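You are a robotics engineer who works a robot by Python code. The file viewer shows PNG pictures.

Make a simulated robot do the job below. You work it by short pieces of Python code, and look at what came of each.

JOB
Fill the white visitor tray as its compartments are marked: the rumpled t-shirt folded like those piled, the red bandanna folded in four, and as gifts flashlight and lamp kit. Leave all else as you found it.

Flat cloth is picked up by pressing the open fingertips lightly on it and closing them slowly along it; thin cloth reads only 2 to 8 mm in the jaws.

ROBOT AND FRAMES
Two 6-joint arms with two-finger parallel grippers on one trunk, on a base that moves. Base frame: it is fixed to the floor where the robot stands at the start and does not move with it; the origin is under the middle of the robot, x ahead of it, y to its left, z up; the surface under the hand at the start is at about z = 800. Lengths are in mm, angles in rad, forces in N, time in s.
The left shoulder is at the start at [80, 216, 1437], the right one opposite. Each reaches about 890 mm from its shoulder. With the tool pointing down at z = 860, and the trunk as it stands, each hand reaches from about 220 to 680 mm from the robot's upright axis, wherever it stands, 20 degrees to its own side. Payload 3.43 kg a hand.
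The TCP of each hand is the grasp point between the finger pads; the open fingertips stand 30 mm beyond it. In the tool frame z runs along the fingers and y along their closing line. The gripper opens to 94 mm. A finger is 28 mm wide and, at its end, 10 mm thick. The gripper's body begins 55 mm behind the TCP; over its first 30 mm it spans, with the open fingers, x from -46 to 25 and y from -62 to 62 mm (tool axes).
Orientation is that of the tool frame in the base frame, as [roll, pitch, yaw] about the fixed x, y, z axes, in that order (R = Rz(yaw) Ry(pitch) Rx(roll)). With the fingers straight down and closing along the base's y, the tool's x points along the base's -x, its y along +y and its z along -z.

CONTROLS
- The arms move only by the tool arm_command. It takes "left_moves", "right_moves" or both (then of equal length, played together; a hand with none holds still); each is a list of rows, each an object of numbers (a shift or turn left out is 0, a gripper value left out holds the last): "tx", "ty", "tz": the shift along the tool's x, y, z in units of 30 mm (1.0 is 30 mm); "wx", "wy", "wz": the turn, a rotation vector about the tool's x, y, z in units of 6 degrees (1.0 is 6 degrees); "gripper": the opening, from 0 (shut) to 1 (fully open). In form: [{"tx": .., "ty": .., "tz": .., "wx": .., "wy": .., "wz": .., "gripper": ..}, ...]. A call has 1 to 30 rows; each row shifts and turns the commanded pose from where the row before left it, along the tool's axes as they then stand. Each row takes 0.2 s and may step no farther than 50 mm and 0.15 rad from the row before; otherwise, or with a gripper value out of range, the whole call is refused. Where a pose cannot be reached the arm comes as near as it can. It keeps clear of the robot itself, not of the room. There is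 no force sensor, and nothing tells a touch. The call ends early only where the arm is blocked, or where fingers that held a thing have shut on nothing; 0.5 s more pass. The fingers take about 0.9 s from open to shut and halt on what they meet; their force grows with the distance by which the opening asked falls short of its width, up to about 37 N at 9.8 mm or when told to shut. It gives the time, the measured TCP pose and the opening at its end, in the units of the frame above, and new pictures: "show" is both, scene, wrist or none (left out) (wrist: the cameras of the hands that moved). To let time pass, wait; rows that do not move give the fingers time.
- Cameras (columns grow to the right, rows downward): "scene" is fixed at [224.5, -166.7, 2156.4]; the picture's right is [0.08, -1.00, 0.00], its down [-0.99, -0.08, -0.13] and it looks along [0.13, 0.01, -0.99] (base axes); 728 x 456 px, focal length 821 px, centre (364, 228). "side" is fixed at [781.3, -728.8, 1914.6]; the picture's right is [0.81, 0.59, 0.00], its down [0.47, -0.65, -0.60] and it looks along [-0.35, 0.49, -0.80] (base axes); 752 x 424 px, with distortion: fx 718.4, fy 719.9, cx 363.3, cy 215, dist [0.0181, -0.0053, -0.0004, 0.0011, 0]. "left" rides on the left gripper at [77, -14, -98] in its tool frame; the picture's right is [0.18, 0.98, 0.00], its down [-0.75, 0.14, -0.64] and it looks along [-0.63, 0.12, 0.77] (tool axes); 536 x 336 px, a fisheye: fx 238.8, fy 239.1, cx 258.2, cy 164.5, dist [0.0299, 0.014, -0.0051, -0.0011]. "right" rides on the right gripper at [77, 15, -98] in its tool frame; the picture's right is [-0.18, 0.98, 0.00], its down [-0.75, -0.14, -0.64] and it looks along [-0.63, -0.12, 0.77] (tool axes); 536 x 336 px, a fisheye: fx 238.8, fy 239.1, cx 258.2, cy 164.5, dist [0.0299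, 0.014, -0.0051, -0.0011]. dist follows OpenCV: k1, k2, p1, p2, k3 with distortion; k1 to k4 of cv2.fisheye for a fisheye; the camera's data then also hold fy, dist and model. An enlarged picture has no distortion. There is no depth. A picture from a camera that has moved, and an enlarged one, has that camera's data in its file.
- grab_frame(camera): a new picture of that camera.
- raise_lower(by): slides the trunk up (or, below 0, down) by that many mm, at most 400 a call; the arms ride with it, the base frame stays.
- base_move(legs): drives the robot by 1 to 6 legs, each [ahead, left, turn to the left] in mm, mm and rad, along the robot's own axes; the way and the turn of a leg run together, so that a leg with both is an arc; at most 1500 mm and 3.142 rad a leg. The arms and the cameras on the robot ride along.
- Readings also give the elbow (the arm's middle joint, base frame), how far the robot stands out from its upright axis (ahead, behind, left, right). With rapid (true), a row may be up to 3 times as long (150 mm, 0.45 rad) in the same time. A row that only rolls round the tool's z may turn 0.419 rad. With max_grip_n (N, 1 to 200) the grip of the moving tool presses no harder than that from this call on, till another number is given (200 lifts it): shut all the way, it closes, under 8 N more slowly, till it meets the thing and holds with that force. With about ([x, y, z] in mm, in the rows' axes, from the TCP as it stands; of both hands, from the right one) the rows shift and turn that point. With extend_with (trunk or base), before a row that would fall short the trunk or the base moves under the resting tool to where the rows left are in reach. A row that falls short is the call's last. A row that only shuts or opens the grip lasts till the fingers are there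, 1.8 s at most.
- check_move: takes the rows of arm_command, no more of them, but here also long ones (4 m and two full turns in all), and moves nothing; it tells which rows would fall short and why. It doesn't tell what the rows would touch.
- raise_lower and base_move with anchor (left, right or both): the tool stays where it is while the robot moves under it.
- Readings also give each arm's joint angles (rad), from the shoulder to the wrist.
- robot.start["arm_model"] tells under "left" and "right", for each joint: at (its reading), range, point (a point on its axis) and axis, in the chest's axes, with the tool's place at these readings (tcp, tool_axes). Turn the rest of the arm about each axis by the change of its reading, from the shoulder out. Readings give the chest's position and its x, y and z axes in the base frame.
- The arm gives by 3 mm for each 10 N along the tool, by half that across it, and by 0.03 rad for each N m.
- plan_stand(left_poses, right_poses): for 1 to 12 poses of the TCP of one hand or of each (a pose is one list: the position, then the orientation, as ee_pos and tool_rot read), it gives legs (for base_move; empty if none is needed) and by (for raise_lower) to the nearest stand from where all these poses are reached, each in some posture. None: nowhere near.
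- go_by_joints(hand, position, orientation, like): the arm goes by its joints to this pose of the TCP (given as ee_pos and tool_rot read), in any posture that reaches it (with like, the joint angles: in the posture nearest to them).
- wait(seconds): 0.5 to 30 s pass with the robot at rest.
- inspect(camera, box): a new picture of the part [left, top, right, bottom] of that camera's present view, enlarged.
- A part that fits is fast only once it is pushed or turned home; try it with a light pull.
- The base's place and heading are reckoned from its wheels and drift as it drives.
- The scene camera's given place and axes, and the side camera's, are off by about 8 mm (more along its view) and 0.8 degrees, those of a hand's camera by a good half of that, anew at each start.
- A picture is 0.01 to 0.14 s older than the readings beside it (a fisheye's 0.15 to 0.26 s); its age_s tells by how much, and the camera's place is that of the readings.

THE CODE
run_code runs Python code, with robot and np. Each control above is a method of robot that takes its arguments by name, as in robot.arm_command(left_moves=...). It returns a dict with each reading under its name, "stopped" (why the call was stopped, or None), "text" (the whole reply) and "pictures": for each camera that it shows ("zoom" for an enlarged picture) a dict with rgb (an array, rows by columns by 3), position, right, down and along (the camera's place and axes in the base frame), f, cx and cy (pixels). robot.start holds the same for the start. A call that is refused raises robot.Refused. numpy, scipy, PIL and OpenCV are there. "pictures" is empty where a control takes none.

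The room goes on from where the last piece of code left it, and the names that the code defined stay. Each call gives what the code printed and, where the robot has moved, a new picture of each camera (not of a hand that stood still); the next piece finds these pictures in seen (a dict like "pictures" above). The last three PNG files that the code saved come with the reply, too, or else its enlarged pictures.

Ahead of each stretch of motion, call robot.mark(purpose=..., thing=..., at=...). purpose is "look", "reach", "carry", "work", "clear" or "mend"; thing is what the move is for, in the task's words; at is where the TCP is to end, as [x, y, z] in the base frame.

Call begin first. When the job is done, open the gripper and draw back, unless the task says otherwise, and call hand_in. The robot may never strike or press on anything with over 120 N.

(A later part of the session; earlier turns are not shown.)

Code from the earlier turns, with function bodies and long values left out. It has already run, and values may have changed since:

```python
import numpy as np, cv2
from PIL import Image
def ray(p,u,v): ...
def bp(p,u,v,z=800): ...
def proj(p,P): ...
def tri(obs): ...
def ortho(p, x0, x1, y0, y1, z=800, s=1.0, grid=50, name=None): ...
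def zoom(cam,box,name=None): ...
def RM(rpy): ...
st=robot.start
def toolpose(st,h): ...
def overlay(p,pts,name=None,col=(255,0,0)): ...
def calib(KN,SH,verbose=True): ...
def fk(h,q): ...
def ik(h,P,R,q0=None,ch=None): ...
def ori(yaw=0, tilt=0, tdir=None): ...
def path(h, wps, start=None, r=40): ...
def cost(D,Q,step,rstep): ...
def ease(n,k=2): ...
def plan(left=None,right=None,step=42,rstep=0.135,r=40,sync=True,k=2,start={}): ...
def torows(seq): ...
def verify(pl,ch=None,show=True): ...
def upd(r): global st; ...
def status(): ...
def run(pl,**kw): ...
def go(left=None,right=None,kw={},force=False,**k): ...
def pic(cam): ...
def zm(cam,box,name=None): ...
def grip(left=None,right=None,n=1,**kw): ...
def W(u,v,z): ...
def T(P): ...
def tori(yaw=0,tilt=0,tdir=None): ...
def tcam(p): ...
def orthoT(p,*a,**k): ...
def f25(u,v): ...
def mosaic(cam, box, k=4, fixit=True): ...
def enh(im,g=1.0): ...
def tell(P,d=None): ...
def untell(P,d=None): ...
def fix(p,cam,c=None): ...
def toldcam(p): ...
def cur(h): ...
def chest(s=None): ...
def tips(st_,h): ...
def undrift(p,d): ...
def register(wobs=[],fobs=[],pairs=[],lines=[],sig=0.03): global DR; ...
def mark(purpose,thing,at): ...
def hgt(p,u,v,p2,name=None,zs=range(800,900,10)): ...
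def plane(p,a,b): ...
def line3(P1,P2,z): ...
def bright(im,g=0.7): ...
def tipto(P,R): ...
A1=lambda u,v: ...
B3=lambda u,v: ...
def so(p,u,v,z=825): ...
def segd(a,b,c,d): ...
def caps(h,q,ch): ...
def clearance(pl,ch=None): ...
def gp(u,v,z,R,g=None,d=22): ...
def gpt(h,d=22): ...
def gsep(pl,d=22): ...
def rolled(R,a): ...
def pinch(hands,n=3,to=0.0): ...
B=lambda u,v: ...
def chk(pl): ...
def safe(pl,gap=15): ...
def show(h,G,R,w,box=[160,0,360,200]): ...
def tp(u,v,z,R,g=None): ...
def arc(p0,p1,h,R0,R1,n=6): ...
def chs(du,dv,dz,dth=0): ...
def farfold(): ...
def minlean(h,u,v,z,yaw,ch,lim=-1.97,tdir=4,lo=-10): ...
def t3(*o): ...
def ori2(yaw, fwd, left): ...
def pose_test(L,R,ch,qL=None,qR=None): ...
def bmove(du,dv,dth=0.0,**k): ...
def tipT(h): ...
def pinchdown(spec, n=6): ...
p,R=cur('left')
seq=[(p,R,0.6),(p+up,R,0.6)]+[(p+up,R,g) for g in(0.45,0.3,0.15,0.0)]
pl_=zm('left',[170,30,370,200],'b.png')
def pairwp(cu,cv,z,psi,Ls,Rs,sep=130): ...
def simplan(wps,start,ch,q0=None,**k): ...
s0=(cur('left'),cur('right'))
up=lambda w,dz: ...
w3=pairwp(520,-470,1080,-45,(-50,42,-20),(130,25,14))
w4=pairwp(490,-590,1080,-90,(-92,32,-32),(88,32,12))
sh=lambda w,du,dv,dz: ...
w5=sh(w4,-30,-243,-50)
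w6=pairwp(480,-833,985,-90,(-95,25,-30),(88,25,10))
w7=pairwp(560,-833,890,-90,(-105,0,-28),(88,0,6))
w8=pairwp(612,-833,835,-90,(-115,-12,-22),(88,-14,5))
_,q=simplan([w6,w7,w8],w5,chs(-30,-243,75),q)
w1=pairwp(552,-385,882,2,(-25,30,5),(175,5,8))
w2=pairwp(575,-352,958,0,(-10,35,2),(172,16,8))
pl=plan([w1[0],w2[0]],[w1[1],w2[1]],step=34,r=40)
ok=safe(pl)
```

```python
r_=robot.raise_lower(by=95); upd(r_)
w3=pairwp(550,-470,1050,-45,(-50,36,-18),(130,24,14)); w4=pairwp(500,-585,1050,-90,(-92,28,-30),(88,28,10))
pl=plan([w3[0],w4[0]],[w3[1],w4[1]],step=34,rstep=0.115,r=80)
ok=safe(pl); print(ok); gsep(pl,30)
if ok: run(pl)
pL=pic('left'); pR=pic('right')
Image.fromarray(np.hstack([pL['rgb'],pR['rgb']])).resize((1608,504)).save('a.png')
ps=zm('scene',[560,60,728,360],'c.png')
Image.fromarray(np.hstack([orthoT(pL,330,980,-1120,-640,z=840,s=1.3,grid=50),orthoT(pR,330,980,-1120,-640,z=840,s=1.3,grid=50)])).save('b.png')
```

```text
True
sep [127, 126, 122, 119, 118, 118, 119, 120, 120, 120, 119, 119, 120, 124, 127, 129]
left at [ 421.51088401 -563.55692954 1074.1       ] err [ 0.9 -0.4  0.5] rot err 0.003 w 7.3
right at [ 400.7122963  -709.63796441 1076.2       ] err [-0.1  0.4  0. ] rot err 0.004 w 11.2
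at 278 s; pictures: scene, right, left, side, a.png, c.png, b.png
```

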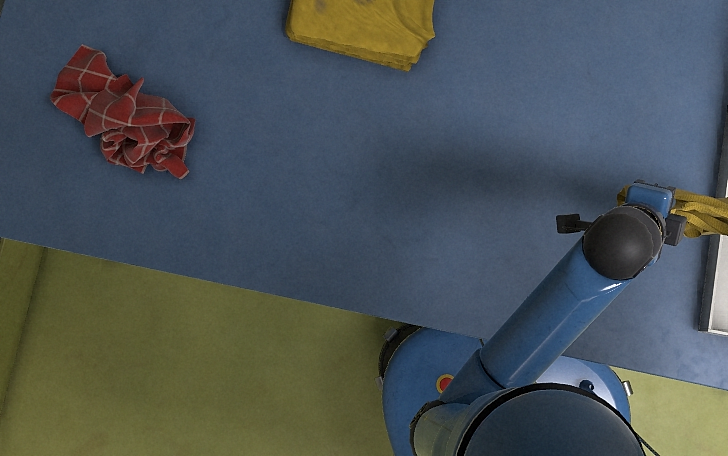

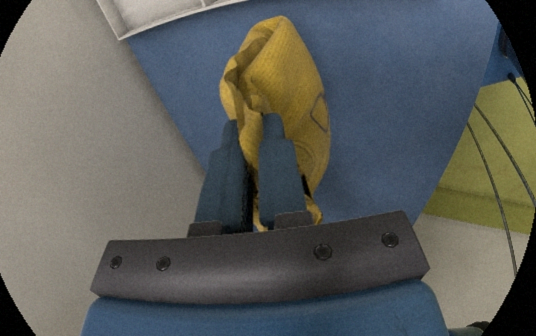

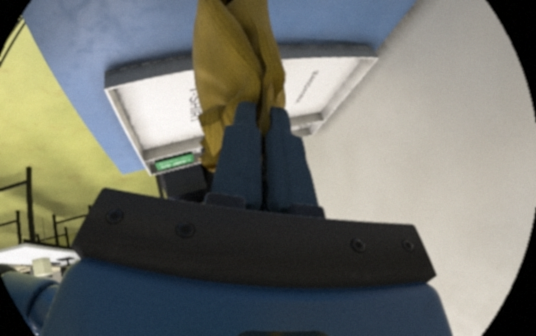

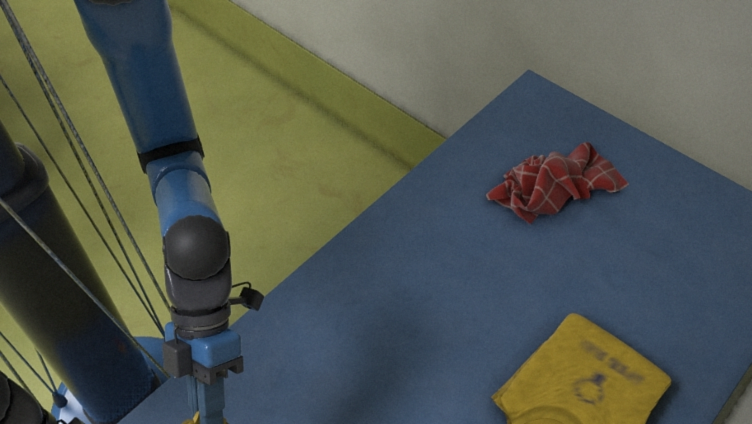

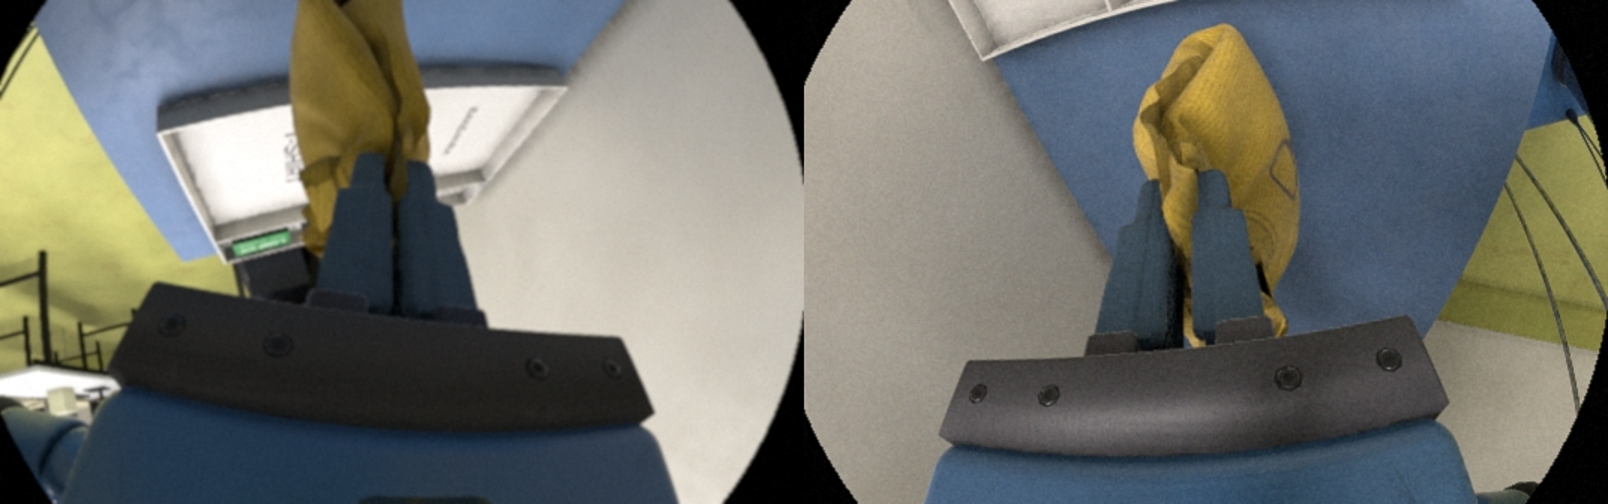

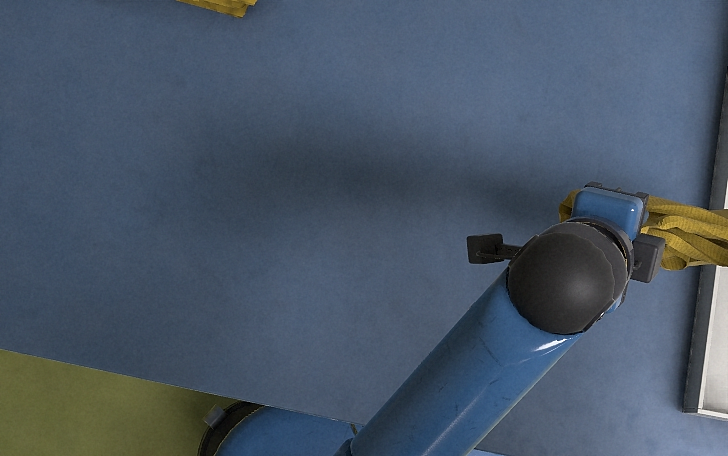

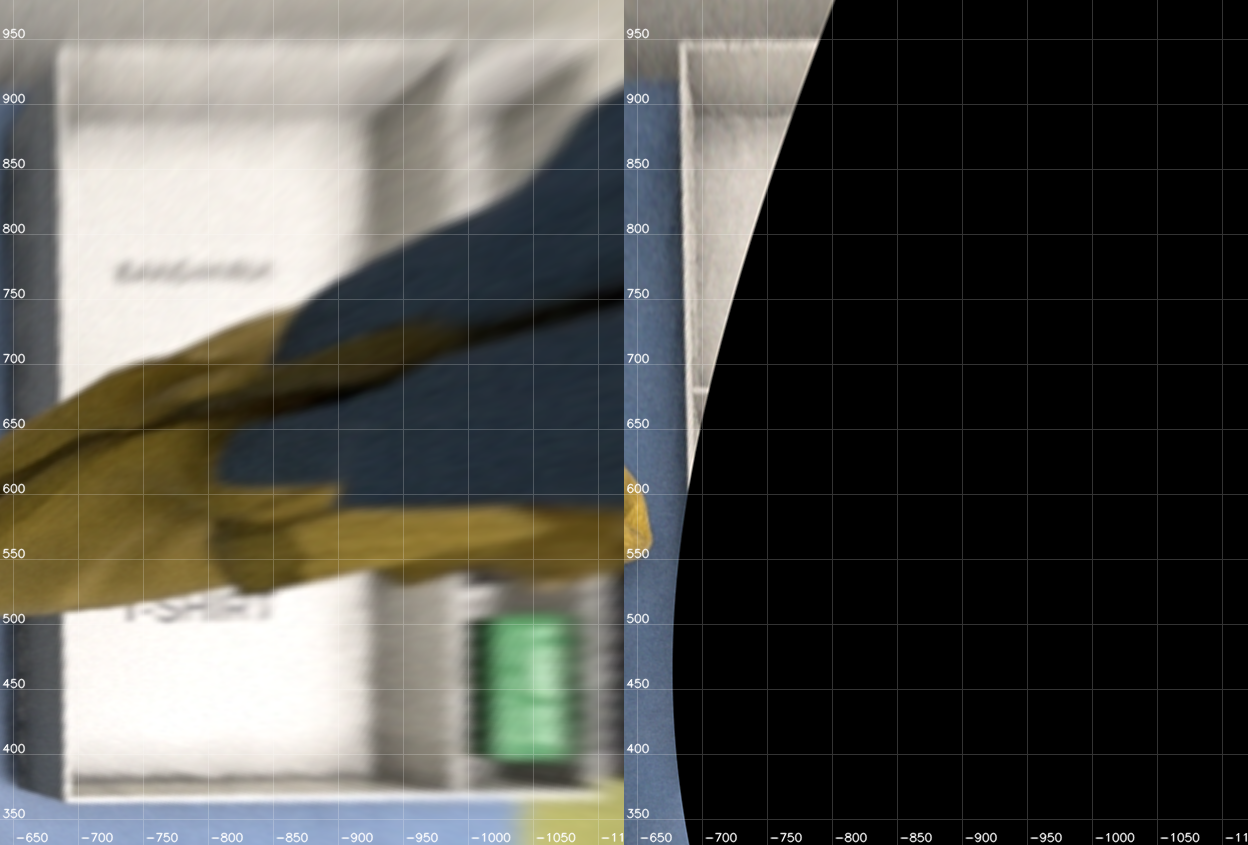

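```python
s0=(cur('left'),cur('right'))
for du,dz in((-70,-50),(-80,-70)):
    print(du,dz)
    a=sh(s0,du,-252,dz); ch=chs(du,-252,dz)
    w6=pairwp(410,-837,975,-90,(-94,16,-28),(88,18,8)); w7=pairwp(475,-837,940,-90,(-98,6,-28),(88,6,7)); w7b=pairwp(548,-837,880,-90,(-105,-8,-26),(88,-8,6)); w8=pairwp(585,-837,836,-90,(-112,-16,-22),(88,-18,5))
    _,q=simplan([w6,w7,w7b,w8],a,ch,step=30)
pR=pic('right'); print(pR['position'],T(pR['position']))
for z in(850,870,890): print(z,T(bp(pR,280,17,z)).round())
```

```text
-70 -50
gap [98, 98, 98, 98, 98, 98, 98, 98, 98, 97, 97, 92, 89] 
err [0, 0, 0, 0, 0, 0, 0, 0, 0, 0, 0, 0, 0]
left [-0.44 -0.19  0.    0.66  0.22 -1.72 -1.77] [-0.22  0.68  0.    2.32  0.47 -1.5  -1.08]
right [-0.22 -0.24  0.    0.65  0.06 -1.94 -1.44] [-0.13  0.71  0.    2.43  0.12 -1.66 -1.31]
-80 -70
gap [98, 98, 98, 98, 98, 98, 98, 98, 98, 97, 97, 92, 89] 
err [0, 0, 0, 0, 0, 0, 0, 0, 0, 0, 0, 0, 0]
left [-0.44 -0.19  0.    0.69  0.22 -1.77 -1.75] [-0.22  0.7   0.    2.32  0.48 -1.5  -1.08]
right [-0.21 -0.24  0.    0.67  0.06 -1.99 -1.43] [-0.13  0.73  0.    2.43  0.13 -1.68 -1.31]
[ 332.28358225 -793.34669774 1136.67495409] [ 428.44544736 -745.81891937 1136.67495409]
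850 [ 560. -662.  850.]
870 [ 550. -668.  870.]
890 [ 541. -673.  890.]
at 278 s; pictures: none, as the robot has not moved
```

```python
bmove(-78,-250)
print(tipT('left'),tipT('right'),st['left_gripper_width'],st['right_gripper_width'])
pL=pic('left'); pR=pic('right')
Image.fromarray(np.hstack([pL['rgb'],pR['rgb']])).resize((1608,504)).save('a.png')
Image.fromarray(np.hstack([orthoT(pL,330,980,-1120,-640,z=840,s=1.3,grid=50),orthoT(pR,330,980,-1120,-640,z=840,s=1.3,grid=50)])).save('b.png')
sc=pic('scene'); Image.fromarray(orthoT(zm('scene',[628,200,728,380]),300,560,-760,-600,z=840,s=3,grid=20)).save('c.png')
```

```text
stopped None chest [  14.5 -755.  1462. ] t 280.8
[ 426.  -758.3 1050.1] [ 426.6 -887.8 1050.4] 7.3 11.2
at 282 s; pictures: scene, right, left, side, a.png, b.png, c.png
```

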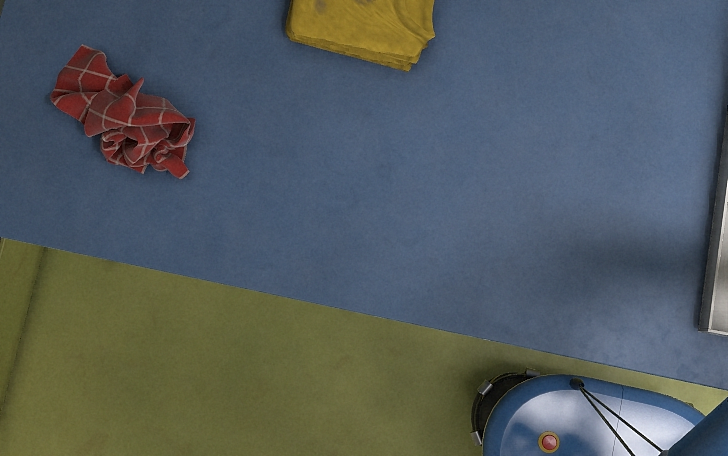

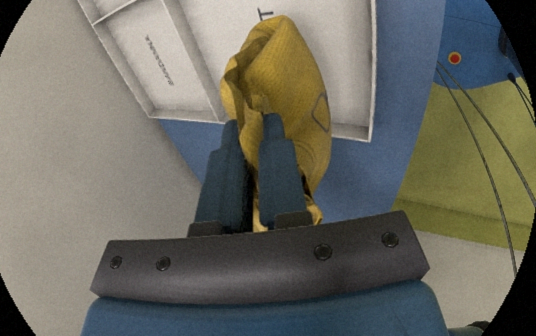

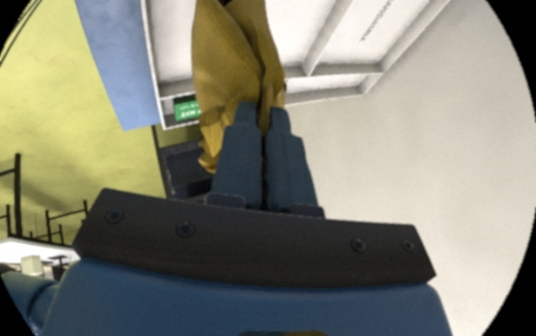

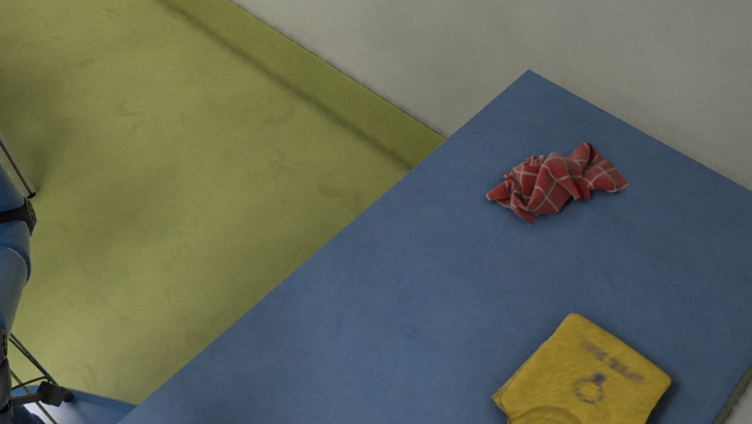

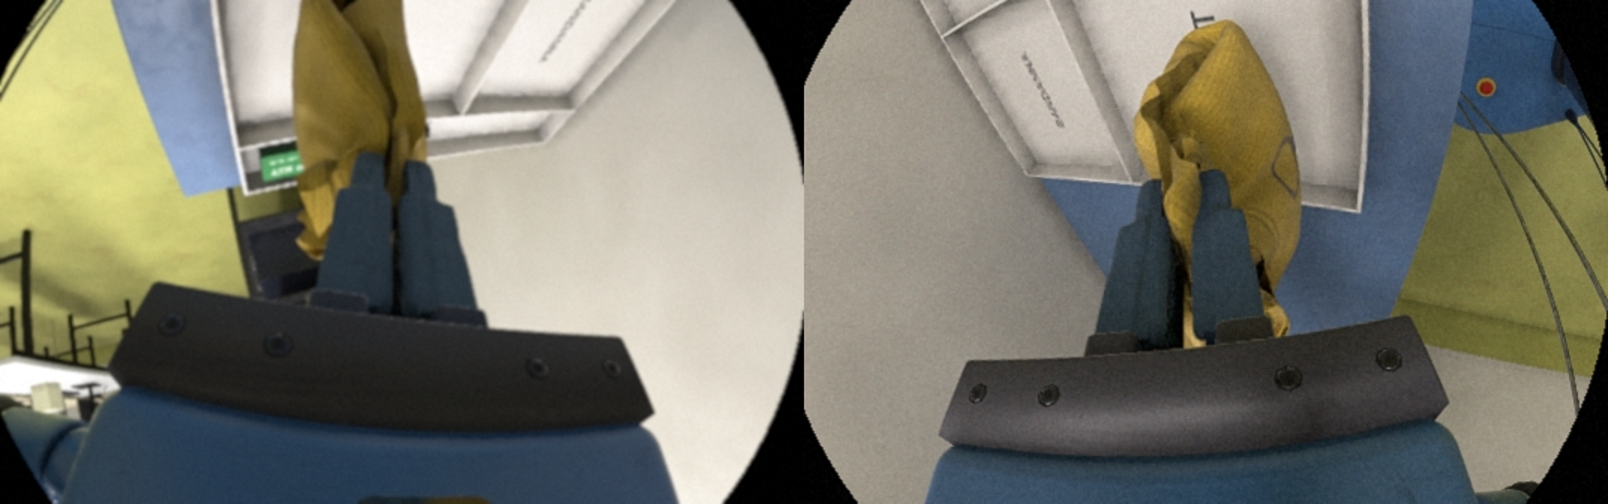

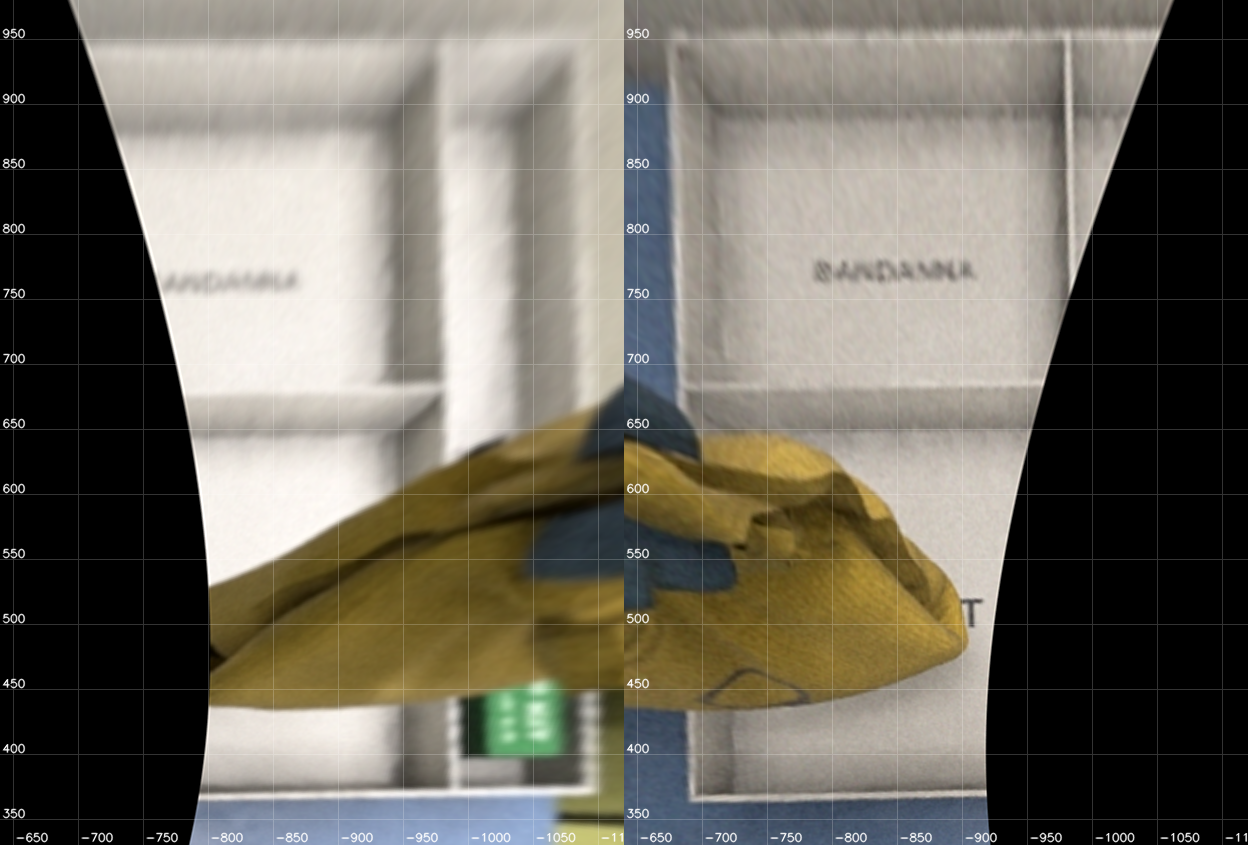

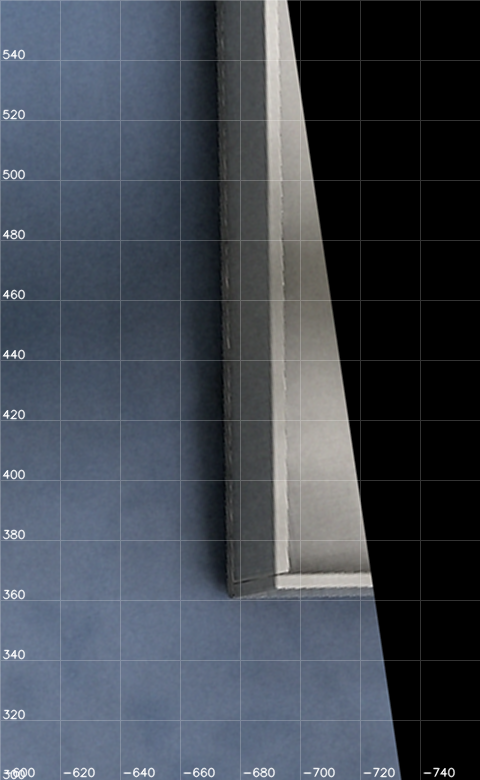

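```python
r_=robot.raise_lower(by=-50); upd(r_)
w6=pairwp(402,-834,978,-90,(-94,16,-28),(88,18,8)); w7=pairwp(462,-835,942,-90,(-98,4,-28),(88,4,7))
pl=plan([w6[0],w7[0]],[w6[1],w7[1]],step=26,r=25)
ok=safe(pl); print(ok)
if ok: run(pl)
pL=pic('left'); pR=pic('right')
Image.fromarray(np.hstack([pL['rgb'],pR['rgb']])).resize((1608,504)).save('a.png')
Image.fromarray(np.hstack([orthoT(pL,330,720,-1000,-660,z=812,s=2,grid=50),orthoT(pR,330,720,-1000,-660,z=812,s=2,grid=50)])).save('b.png')
```

```text
True
left at [ 362.69010644 -806.28543245  968.1       ] err [ 0.2  1.1 -0.3] rot err 0.003 w 6.9
right at [ 343.81742277 -954.24553454  972.1       ] err [-0.1 -0.4  0.4] rot err 0.004 w 10.9
at 288 s; pictures: scene, right, left, side, a.png, b.png
```

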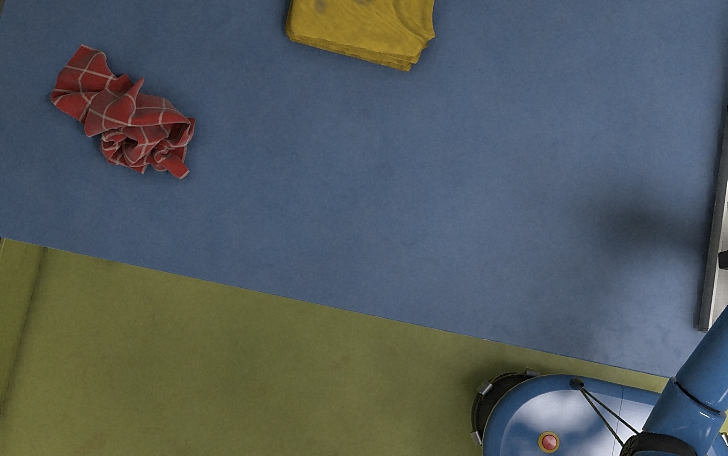

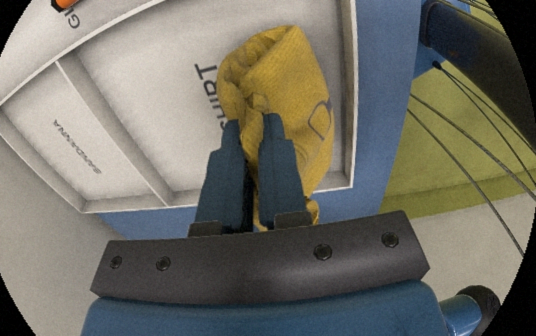

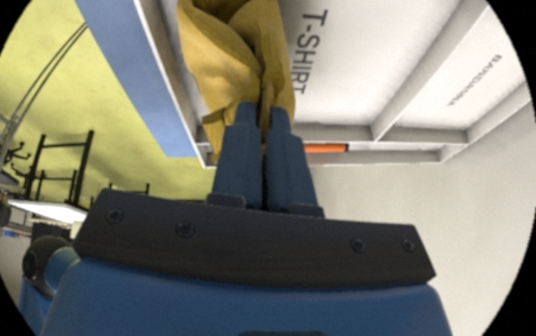

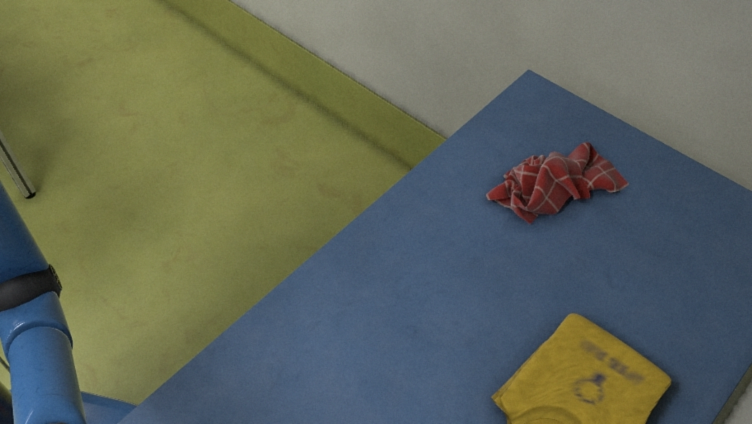

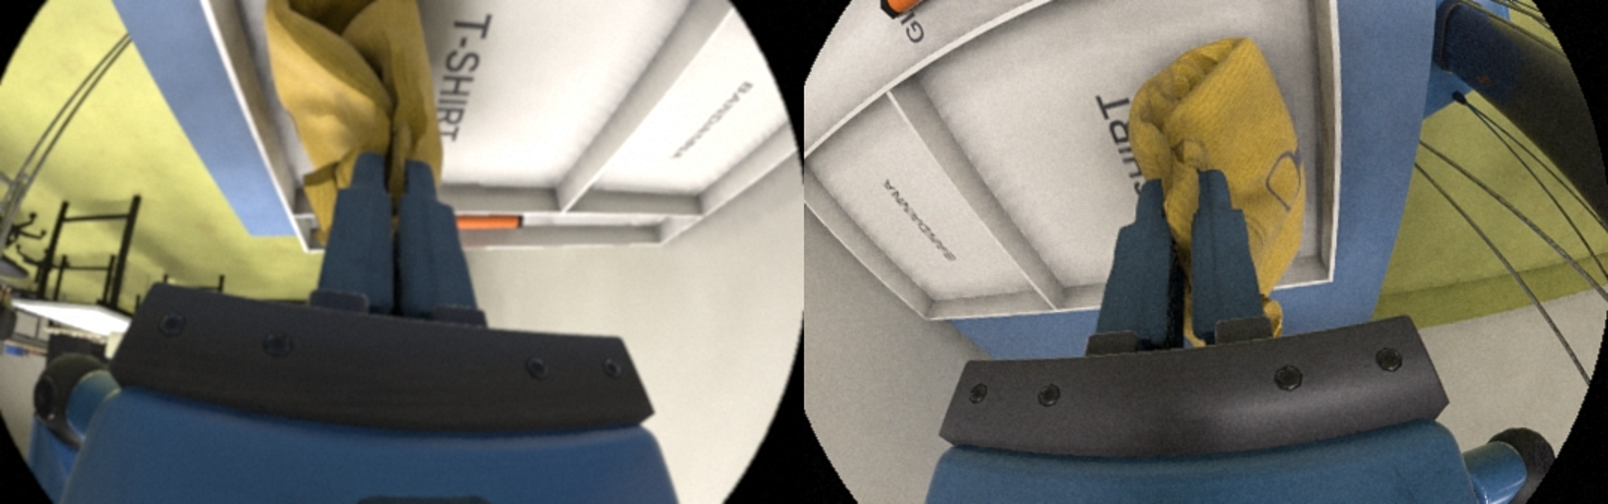

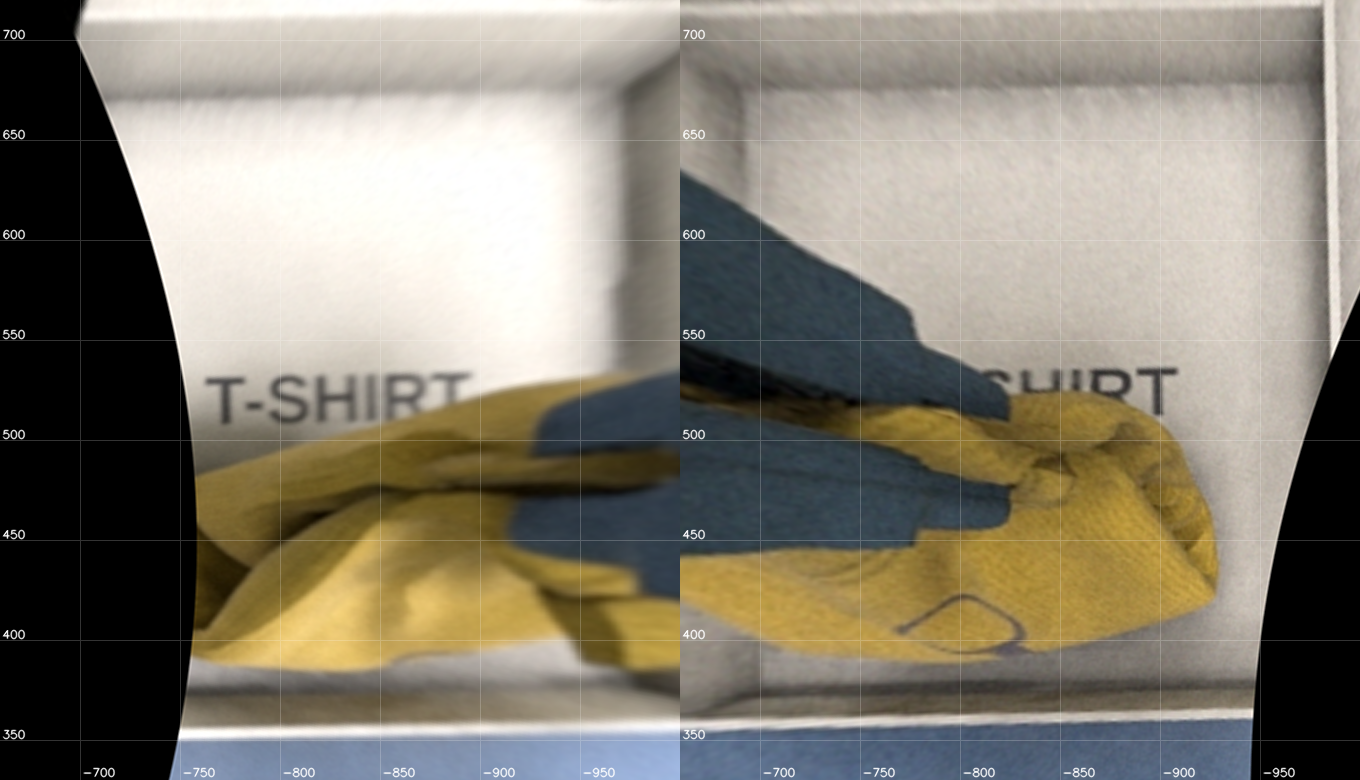

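```python
w7b=pairwp(548,-836,886,-90,(-103,-10,-26),(88,-10,6),sep=132); w8=pairwp(590,-836,832,-90,(-108,-20,-22),(88,-22,5),sep=134)
pl=plan([w7b[0],w8[0]],[w7b[1],w8[1]],step=28,r=40)
ok=safe(pl); print(ok)
if ok: run(pl)
pL=pic('left'); pR=pic('right')
Image.fromarray(np.hstack([pL['rgb'],pR['rgb']])).resize((1608,504)).save('a.png')
Image.fromarray(np.hstack([orthoT(pL,330,720,-1000,-660,z=820,s=2,grid=50),orthoT(pR,330,720,-1000,-660,z=820,s=2,grid=50)])).save('b.png')
```

```text
left rows 9 maxerr 8.9 bad [9] qmin [-0.31  0.08  0.    0.22  0.44 -1.75 -1.78] qmax [-0.24  0.9   0.    1.91  0.48 -1.36 -1.26] dq 0.52 elbow end [ 313. -662. 1216.]
right rows 9 maxerr 5.7 bad [9] qmin [-0.13  0.07  0.    0.22  0.11 -1.99 -1.48] qmax [-0.1   0.92  0.    2.01  0.13 -1.49 -1.35] dq 0.37 elbow end [ 279. -989. 1221.]
CHECK: left hand would fall short: row 9 (row 9: the arm is stretched; short by 9.0 mm and 0.017 rad; the last pose is in reach with the trunk moved by -150.0 mm; with extend_with the robot looks for a place from which the rows are in reach)
right hand would fall short: row 9 (row 9: the arm is stretched; short by 5.0 mm and 0.017 rad; the last pose is in reach with the trunk moved by -50.0 mm; with extend_with the robot looks for a place from which the rows are in reach)
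False
at 288 s; pictures: scene, side, a.png, b.png
```

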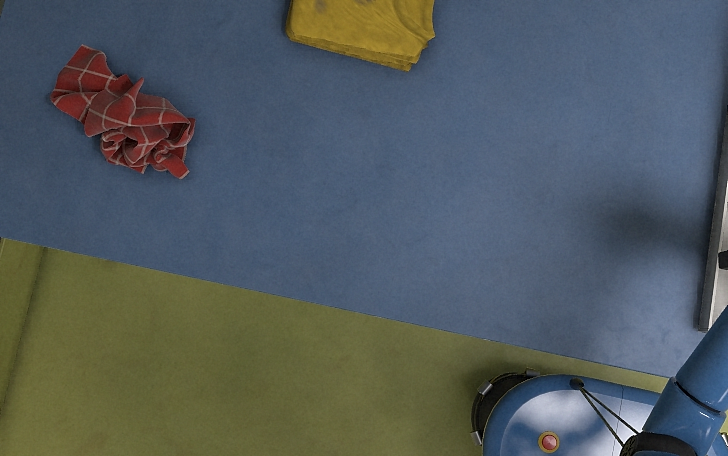

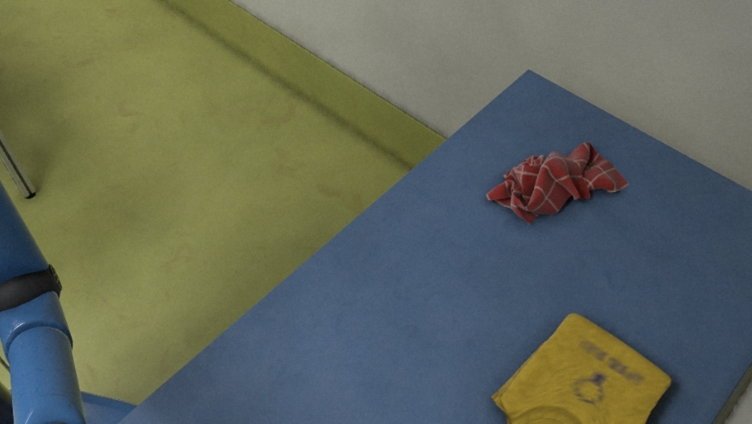

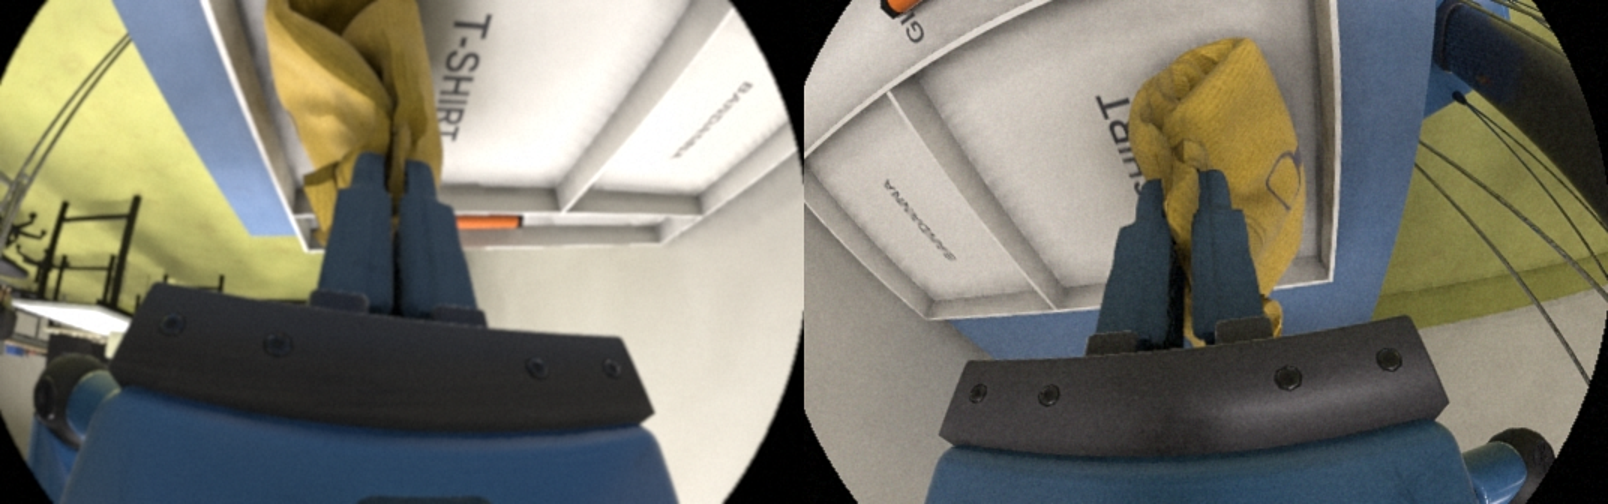

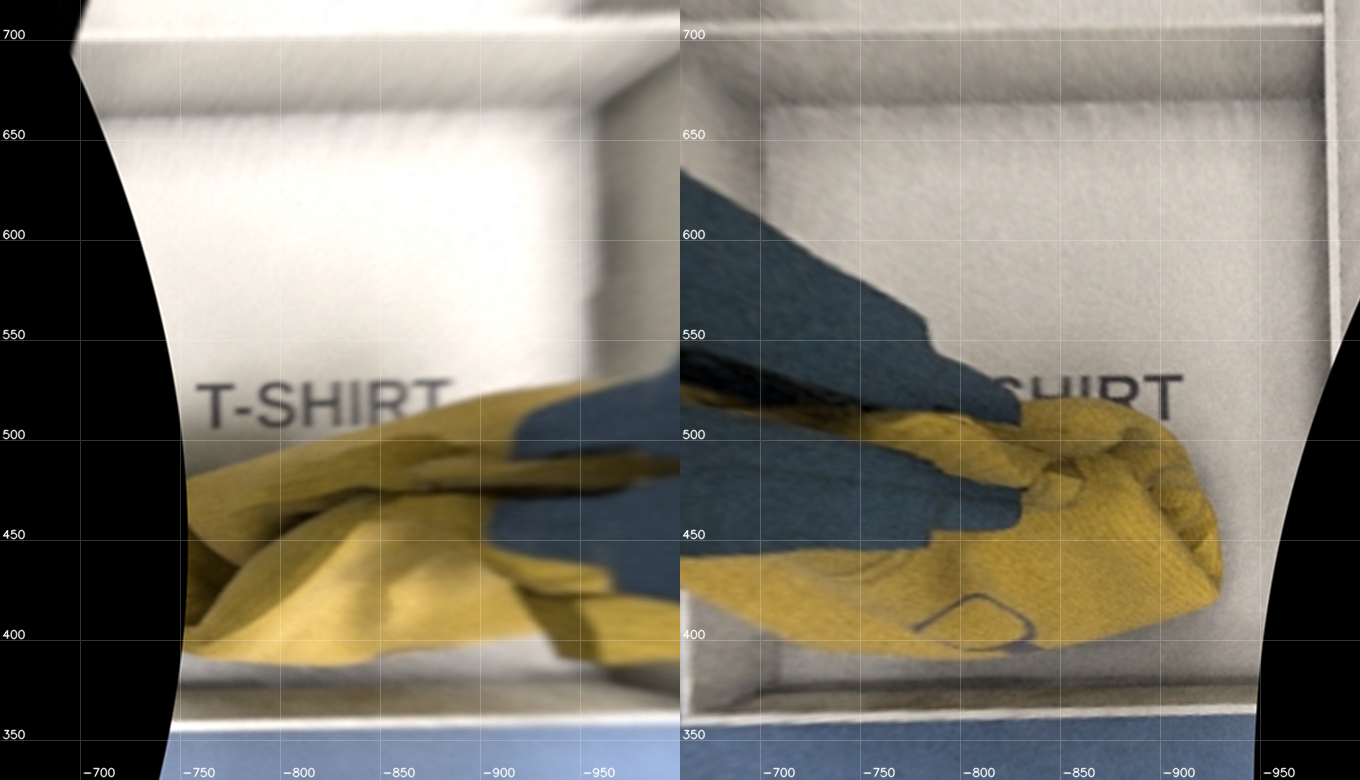

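```python
w7b=pairwp(520,-836,912,-90,(-101,-6,-26),(88,-5,6),sep=132); w8=pairwp(576,-836,884,-90,(-106,-20,-22),(88,-22,5),sep=134)
pl=plan([w7b[0],w8[0]],[w7b[1],w8[1]],step=28,r=40)
ok=safe(pl); print(ok)
if ok:
    run(pl); r_=robot.raise_lower(by=-50); upd(r_); print(tipT('left'),tipT('right'))
pL=pic('left'); pR=pic('right')
Image.fromarray(np.hstack([pL['rgb'],pR['rgb']])).resize((1608,504)).save('a.png')
Image.fromarray(np.hstack([orthoT(pL,330,720,-1000,-660,z=820,s=2,grid=50),orthoT(pR,330,720,-1000,-660,z=820,s=2,grid=50)])).save('b.png')
```

```text
True
left at [ 486.83327088 -825.09911691  911.1       ] err [0.2 0.2 0.7] rot err 0.006 w 6.9
right at [ 471.15470563 -970.78598176  912.        ] err [1.2 0.7 0.3] rot err 0.006 w 10.6
[ 575.5 -768.8  835.5] [ 576.5 -902.5  834.7]
at 291 s; pictures: scene, right, left, side, a.png, b.png
```

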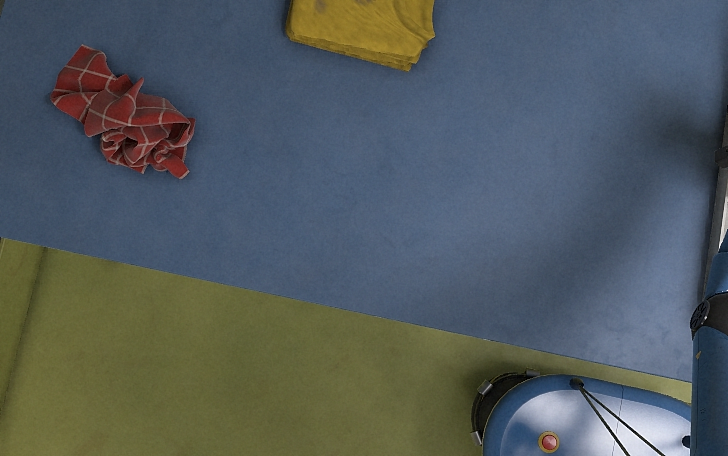

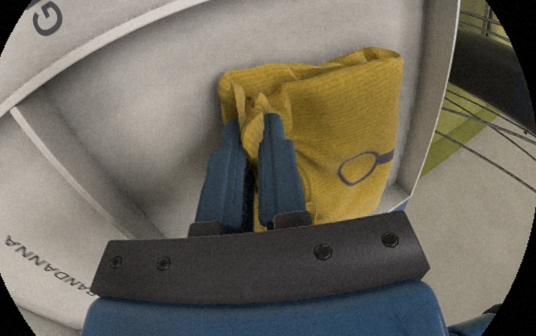

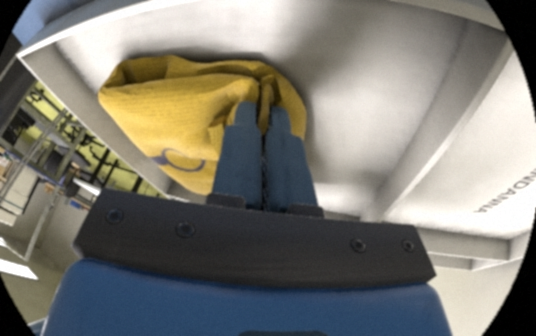

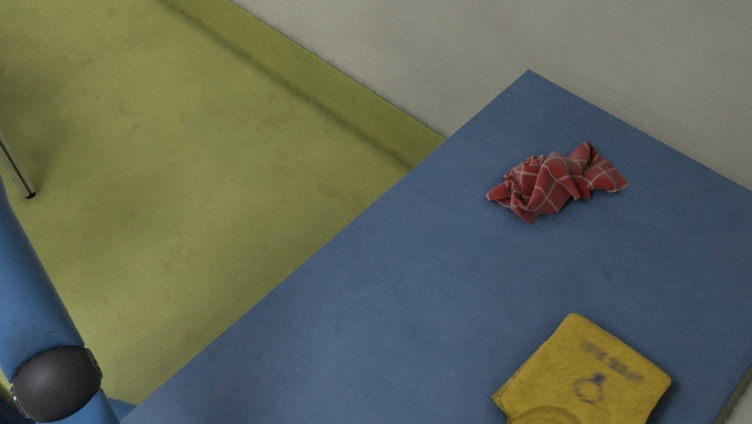

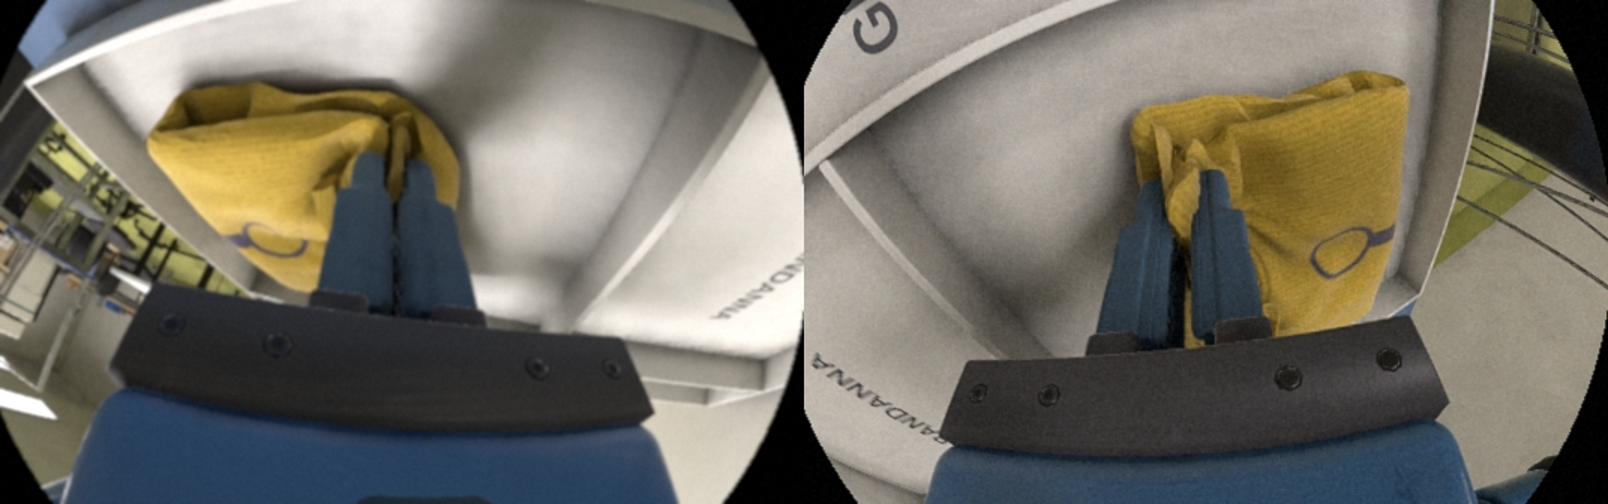

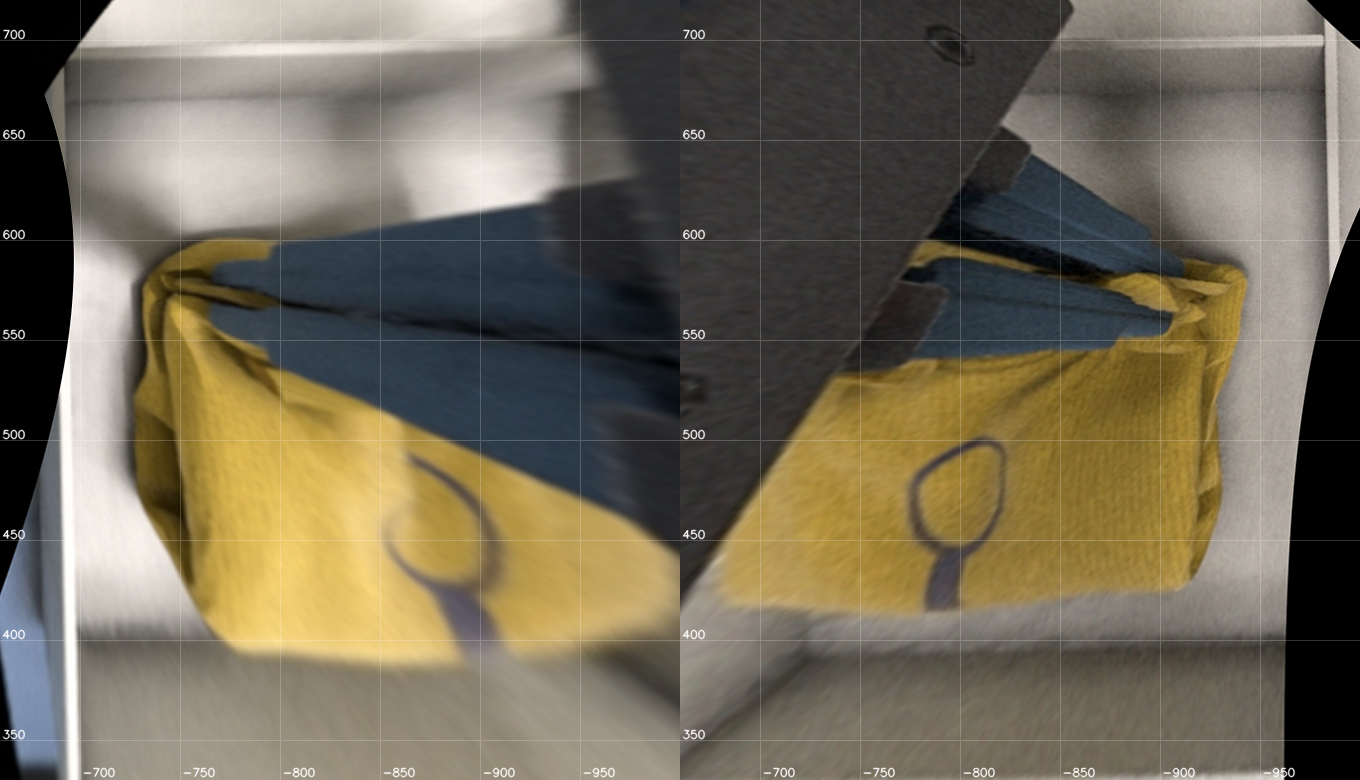

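```python
mark('clear','folded t-shirt',W(600,-836,950))
def pw(cu,z,Ls,Rs,g,sep=134,cv=-836):
    a,b=pairwp(cu,cv,z,-90,Ls,Rs,sep); return (a[0],a[1],g),(b[0],b[1],g)
ws=[pw(588,834,(-102,-17,-20),(88,-18,5),0.42),pw(612,834,(-96,-12,-17),(88,-12,5),0.42),pw(632,836,(-94,-9,-15),(88,-9,5),0.42),pw(630,880,(-92,-4,-14),(88,-4,6),0.42),pw(590,935,(-90,12,-14),(88,14,10),0.42,sep=170)]
pl=plan([w[0] for w in ws],[w[1] for w in ws],step=20,r=10)
ok=safe(pl); print(ok)
if ok:
    grip(left=0.26,right=0.3)
    pl=plan([w[0] for w in ws],[w[1] for w in ws],step=20,r=10); run(pl)
pL=pic('left'); pR=pic('right')
Image.fromarray(np.hstack([pL['rgb'],pR['rgb']])).resize((1608,504)).save('a.png')
Image.fromarray(np.hstack([orthoT(pL,330,720,-1000,-660,z=825,s=2,grid=50),orthoT(pR,330,720,-1000,-660,z=825,s=2,grid=50)])).save('b.png')
Image.fromarray(enh(orthoT(zm('side',[480,300,690,424]),670,930,-200,100,z=836,s=3,grid=20))).save('c.png')
```

```text
True
grip None 24.1 28.7 [496.1, -797.0, 860.4] [485.8, -943.5, 861.6]
left at [ 486.10606563 -810.85828924  963.8       ] err [-0.7 -0.1  0.3] rot err 0.004 w 39.9
right at [ 463.32692912 -991.18735218  963.8       ] err [0.3 0.2 0.1] rot err 0.007 w 39.6
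at 299 s; pictures: scene, right, left, side, a.png, b.png, c.png
```

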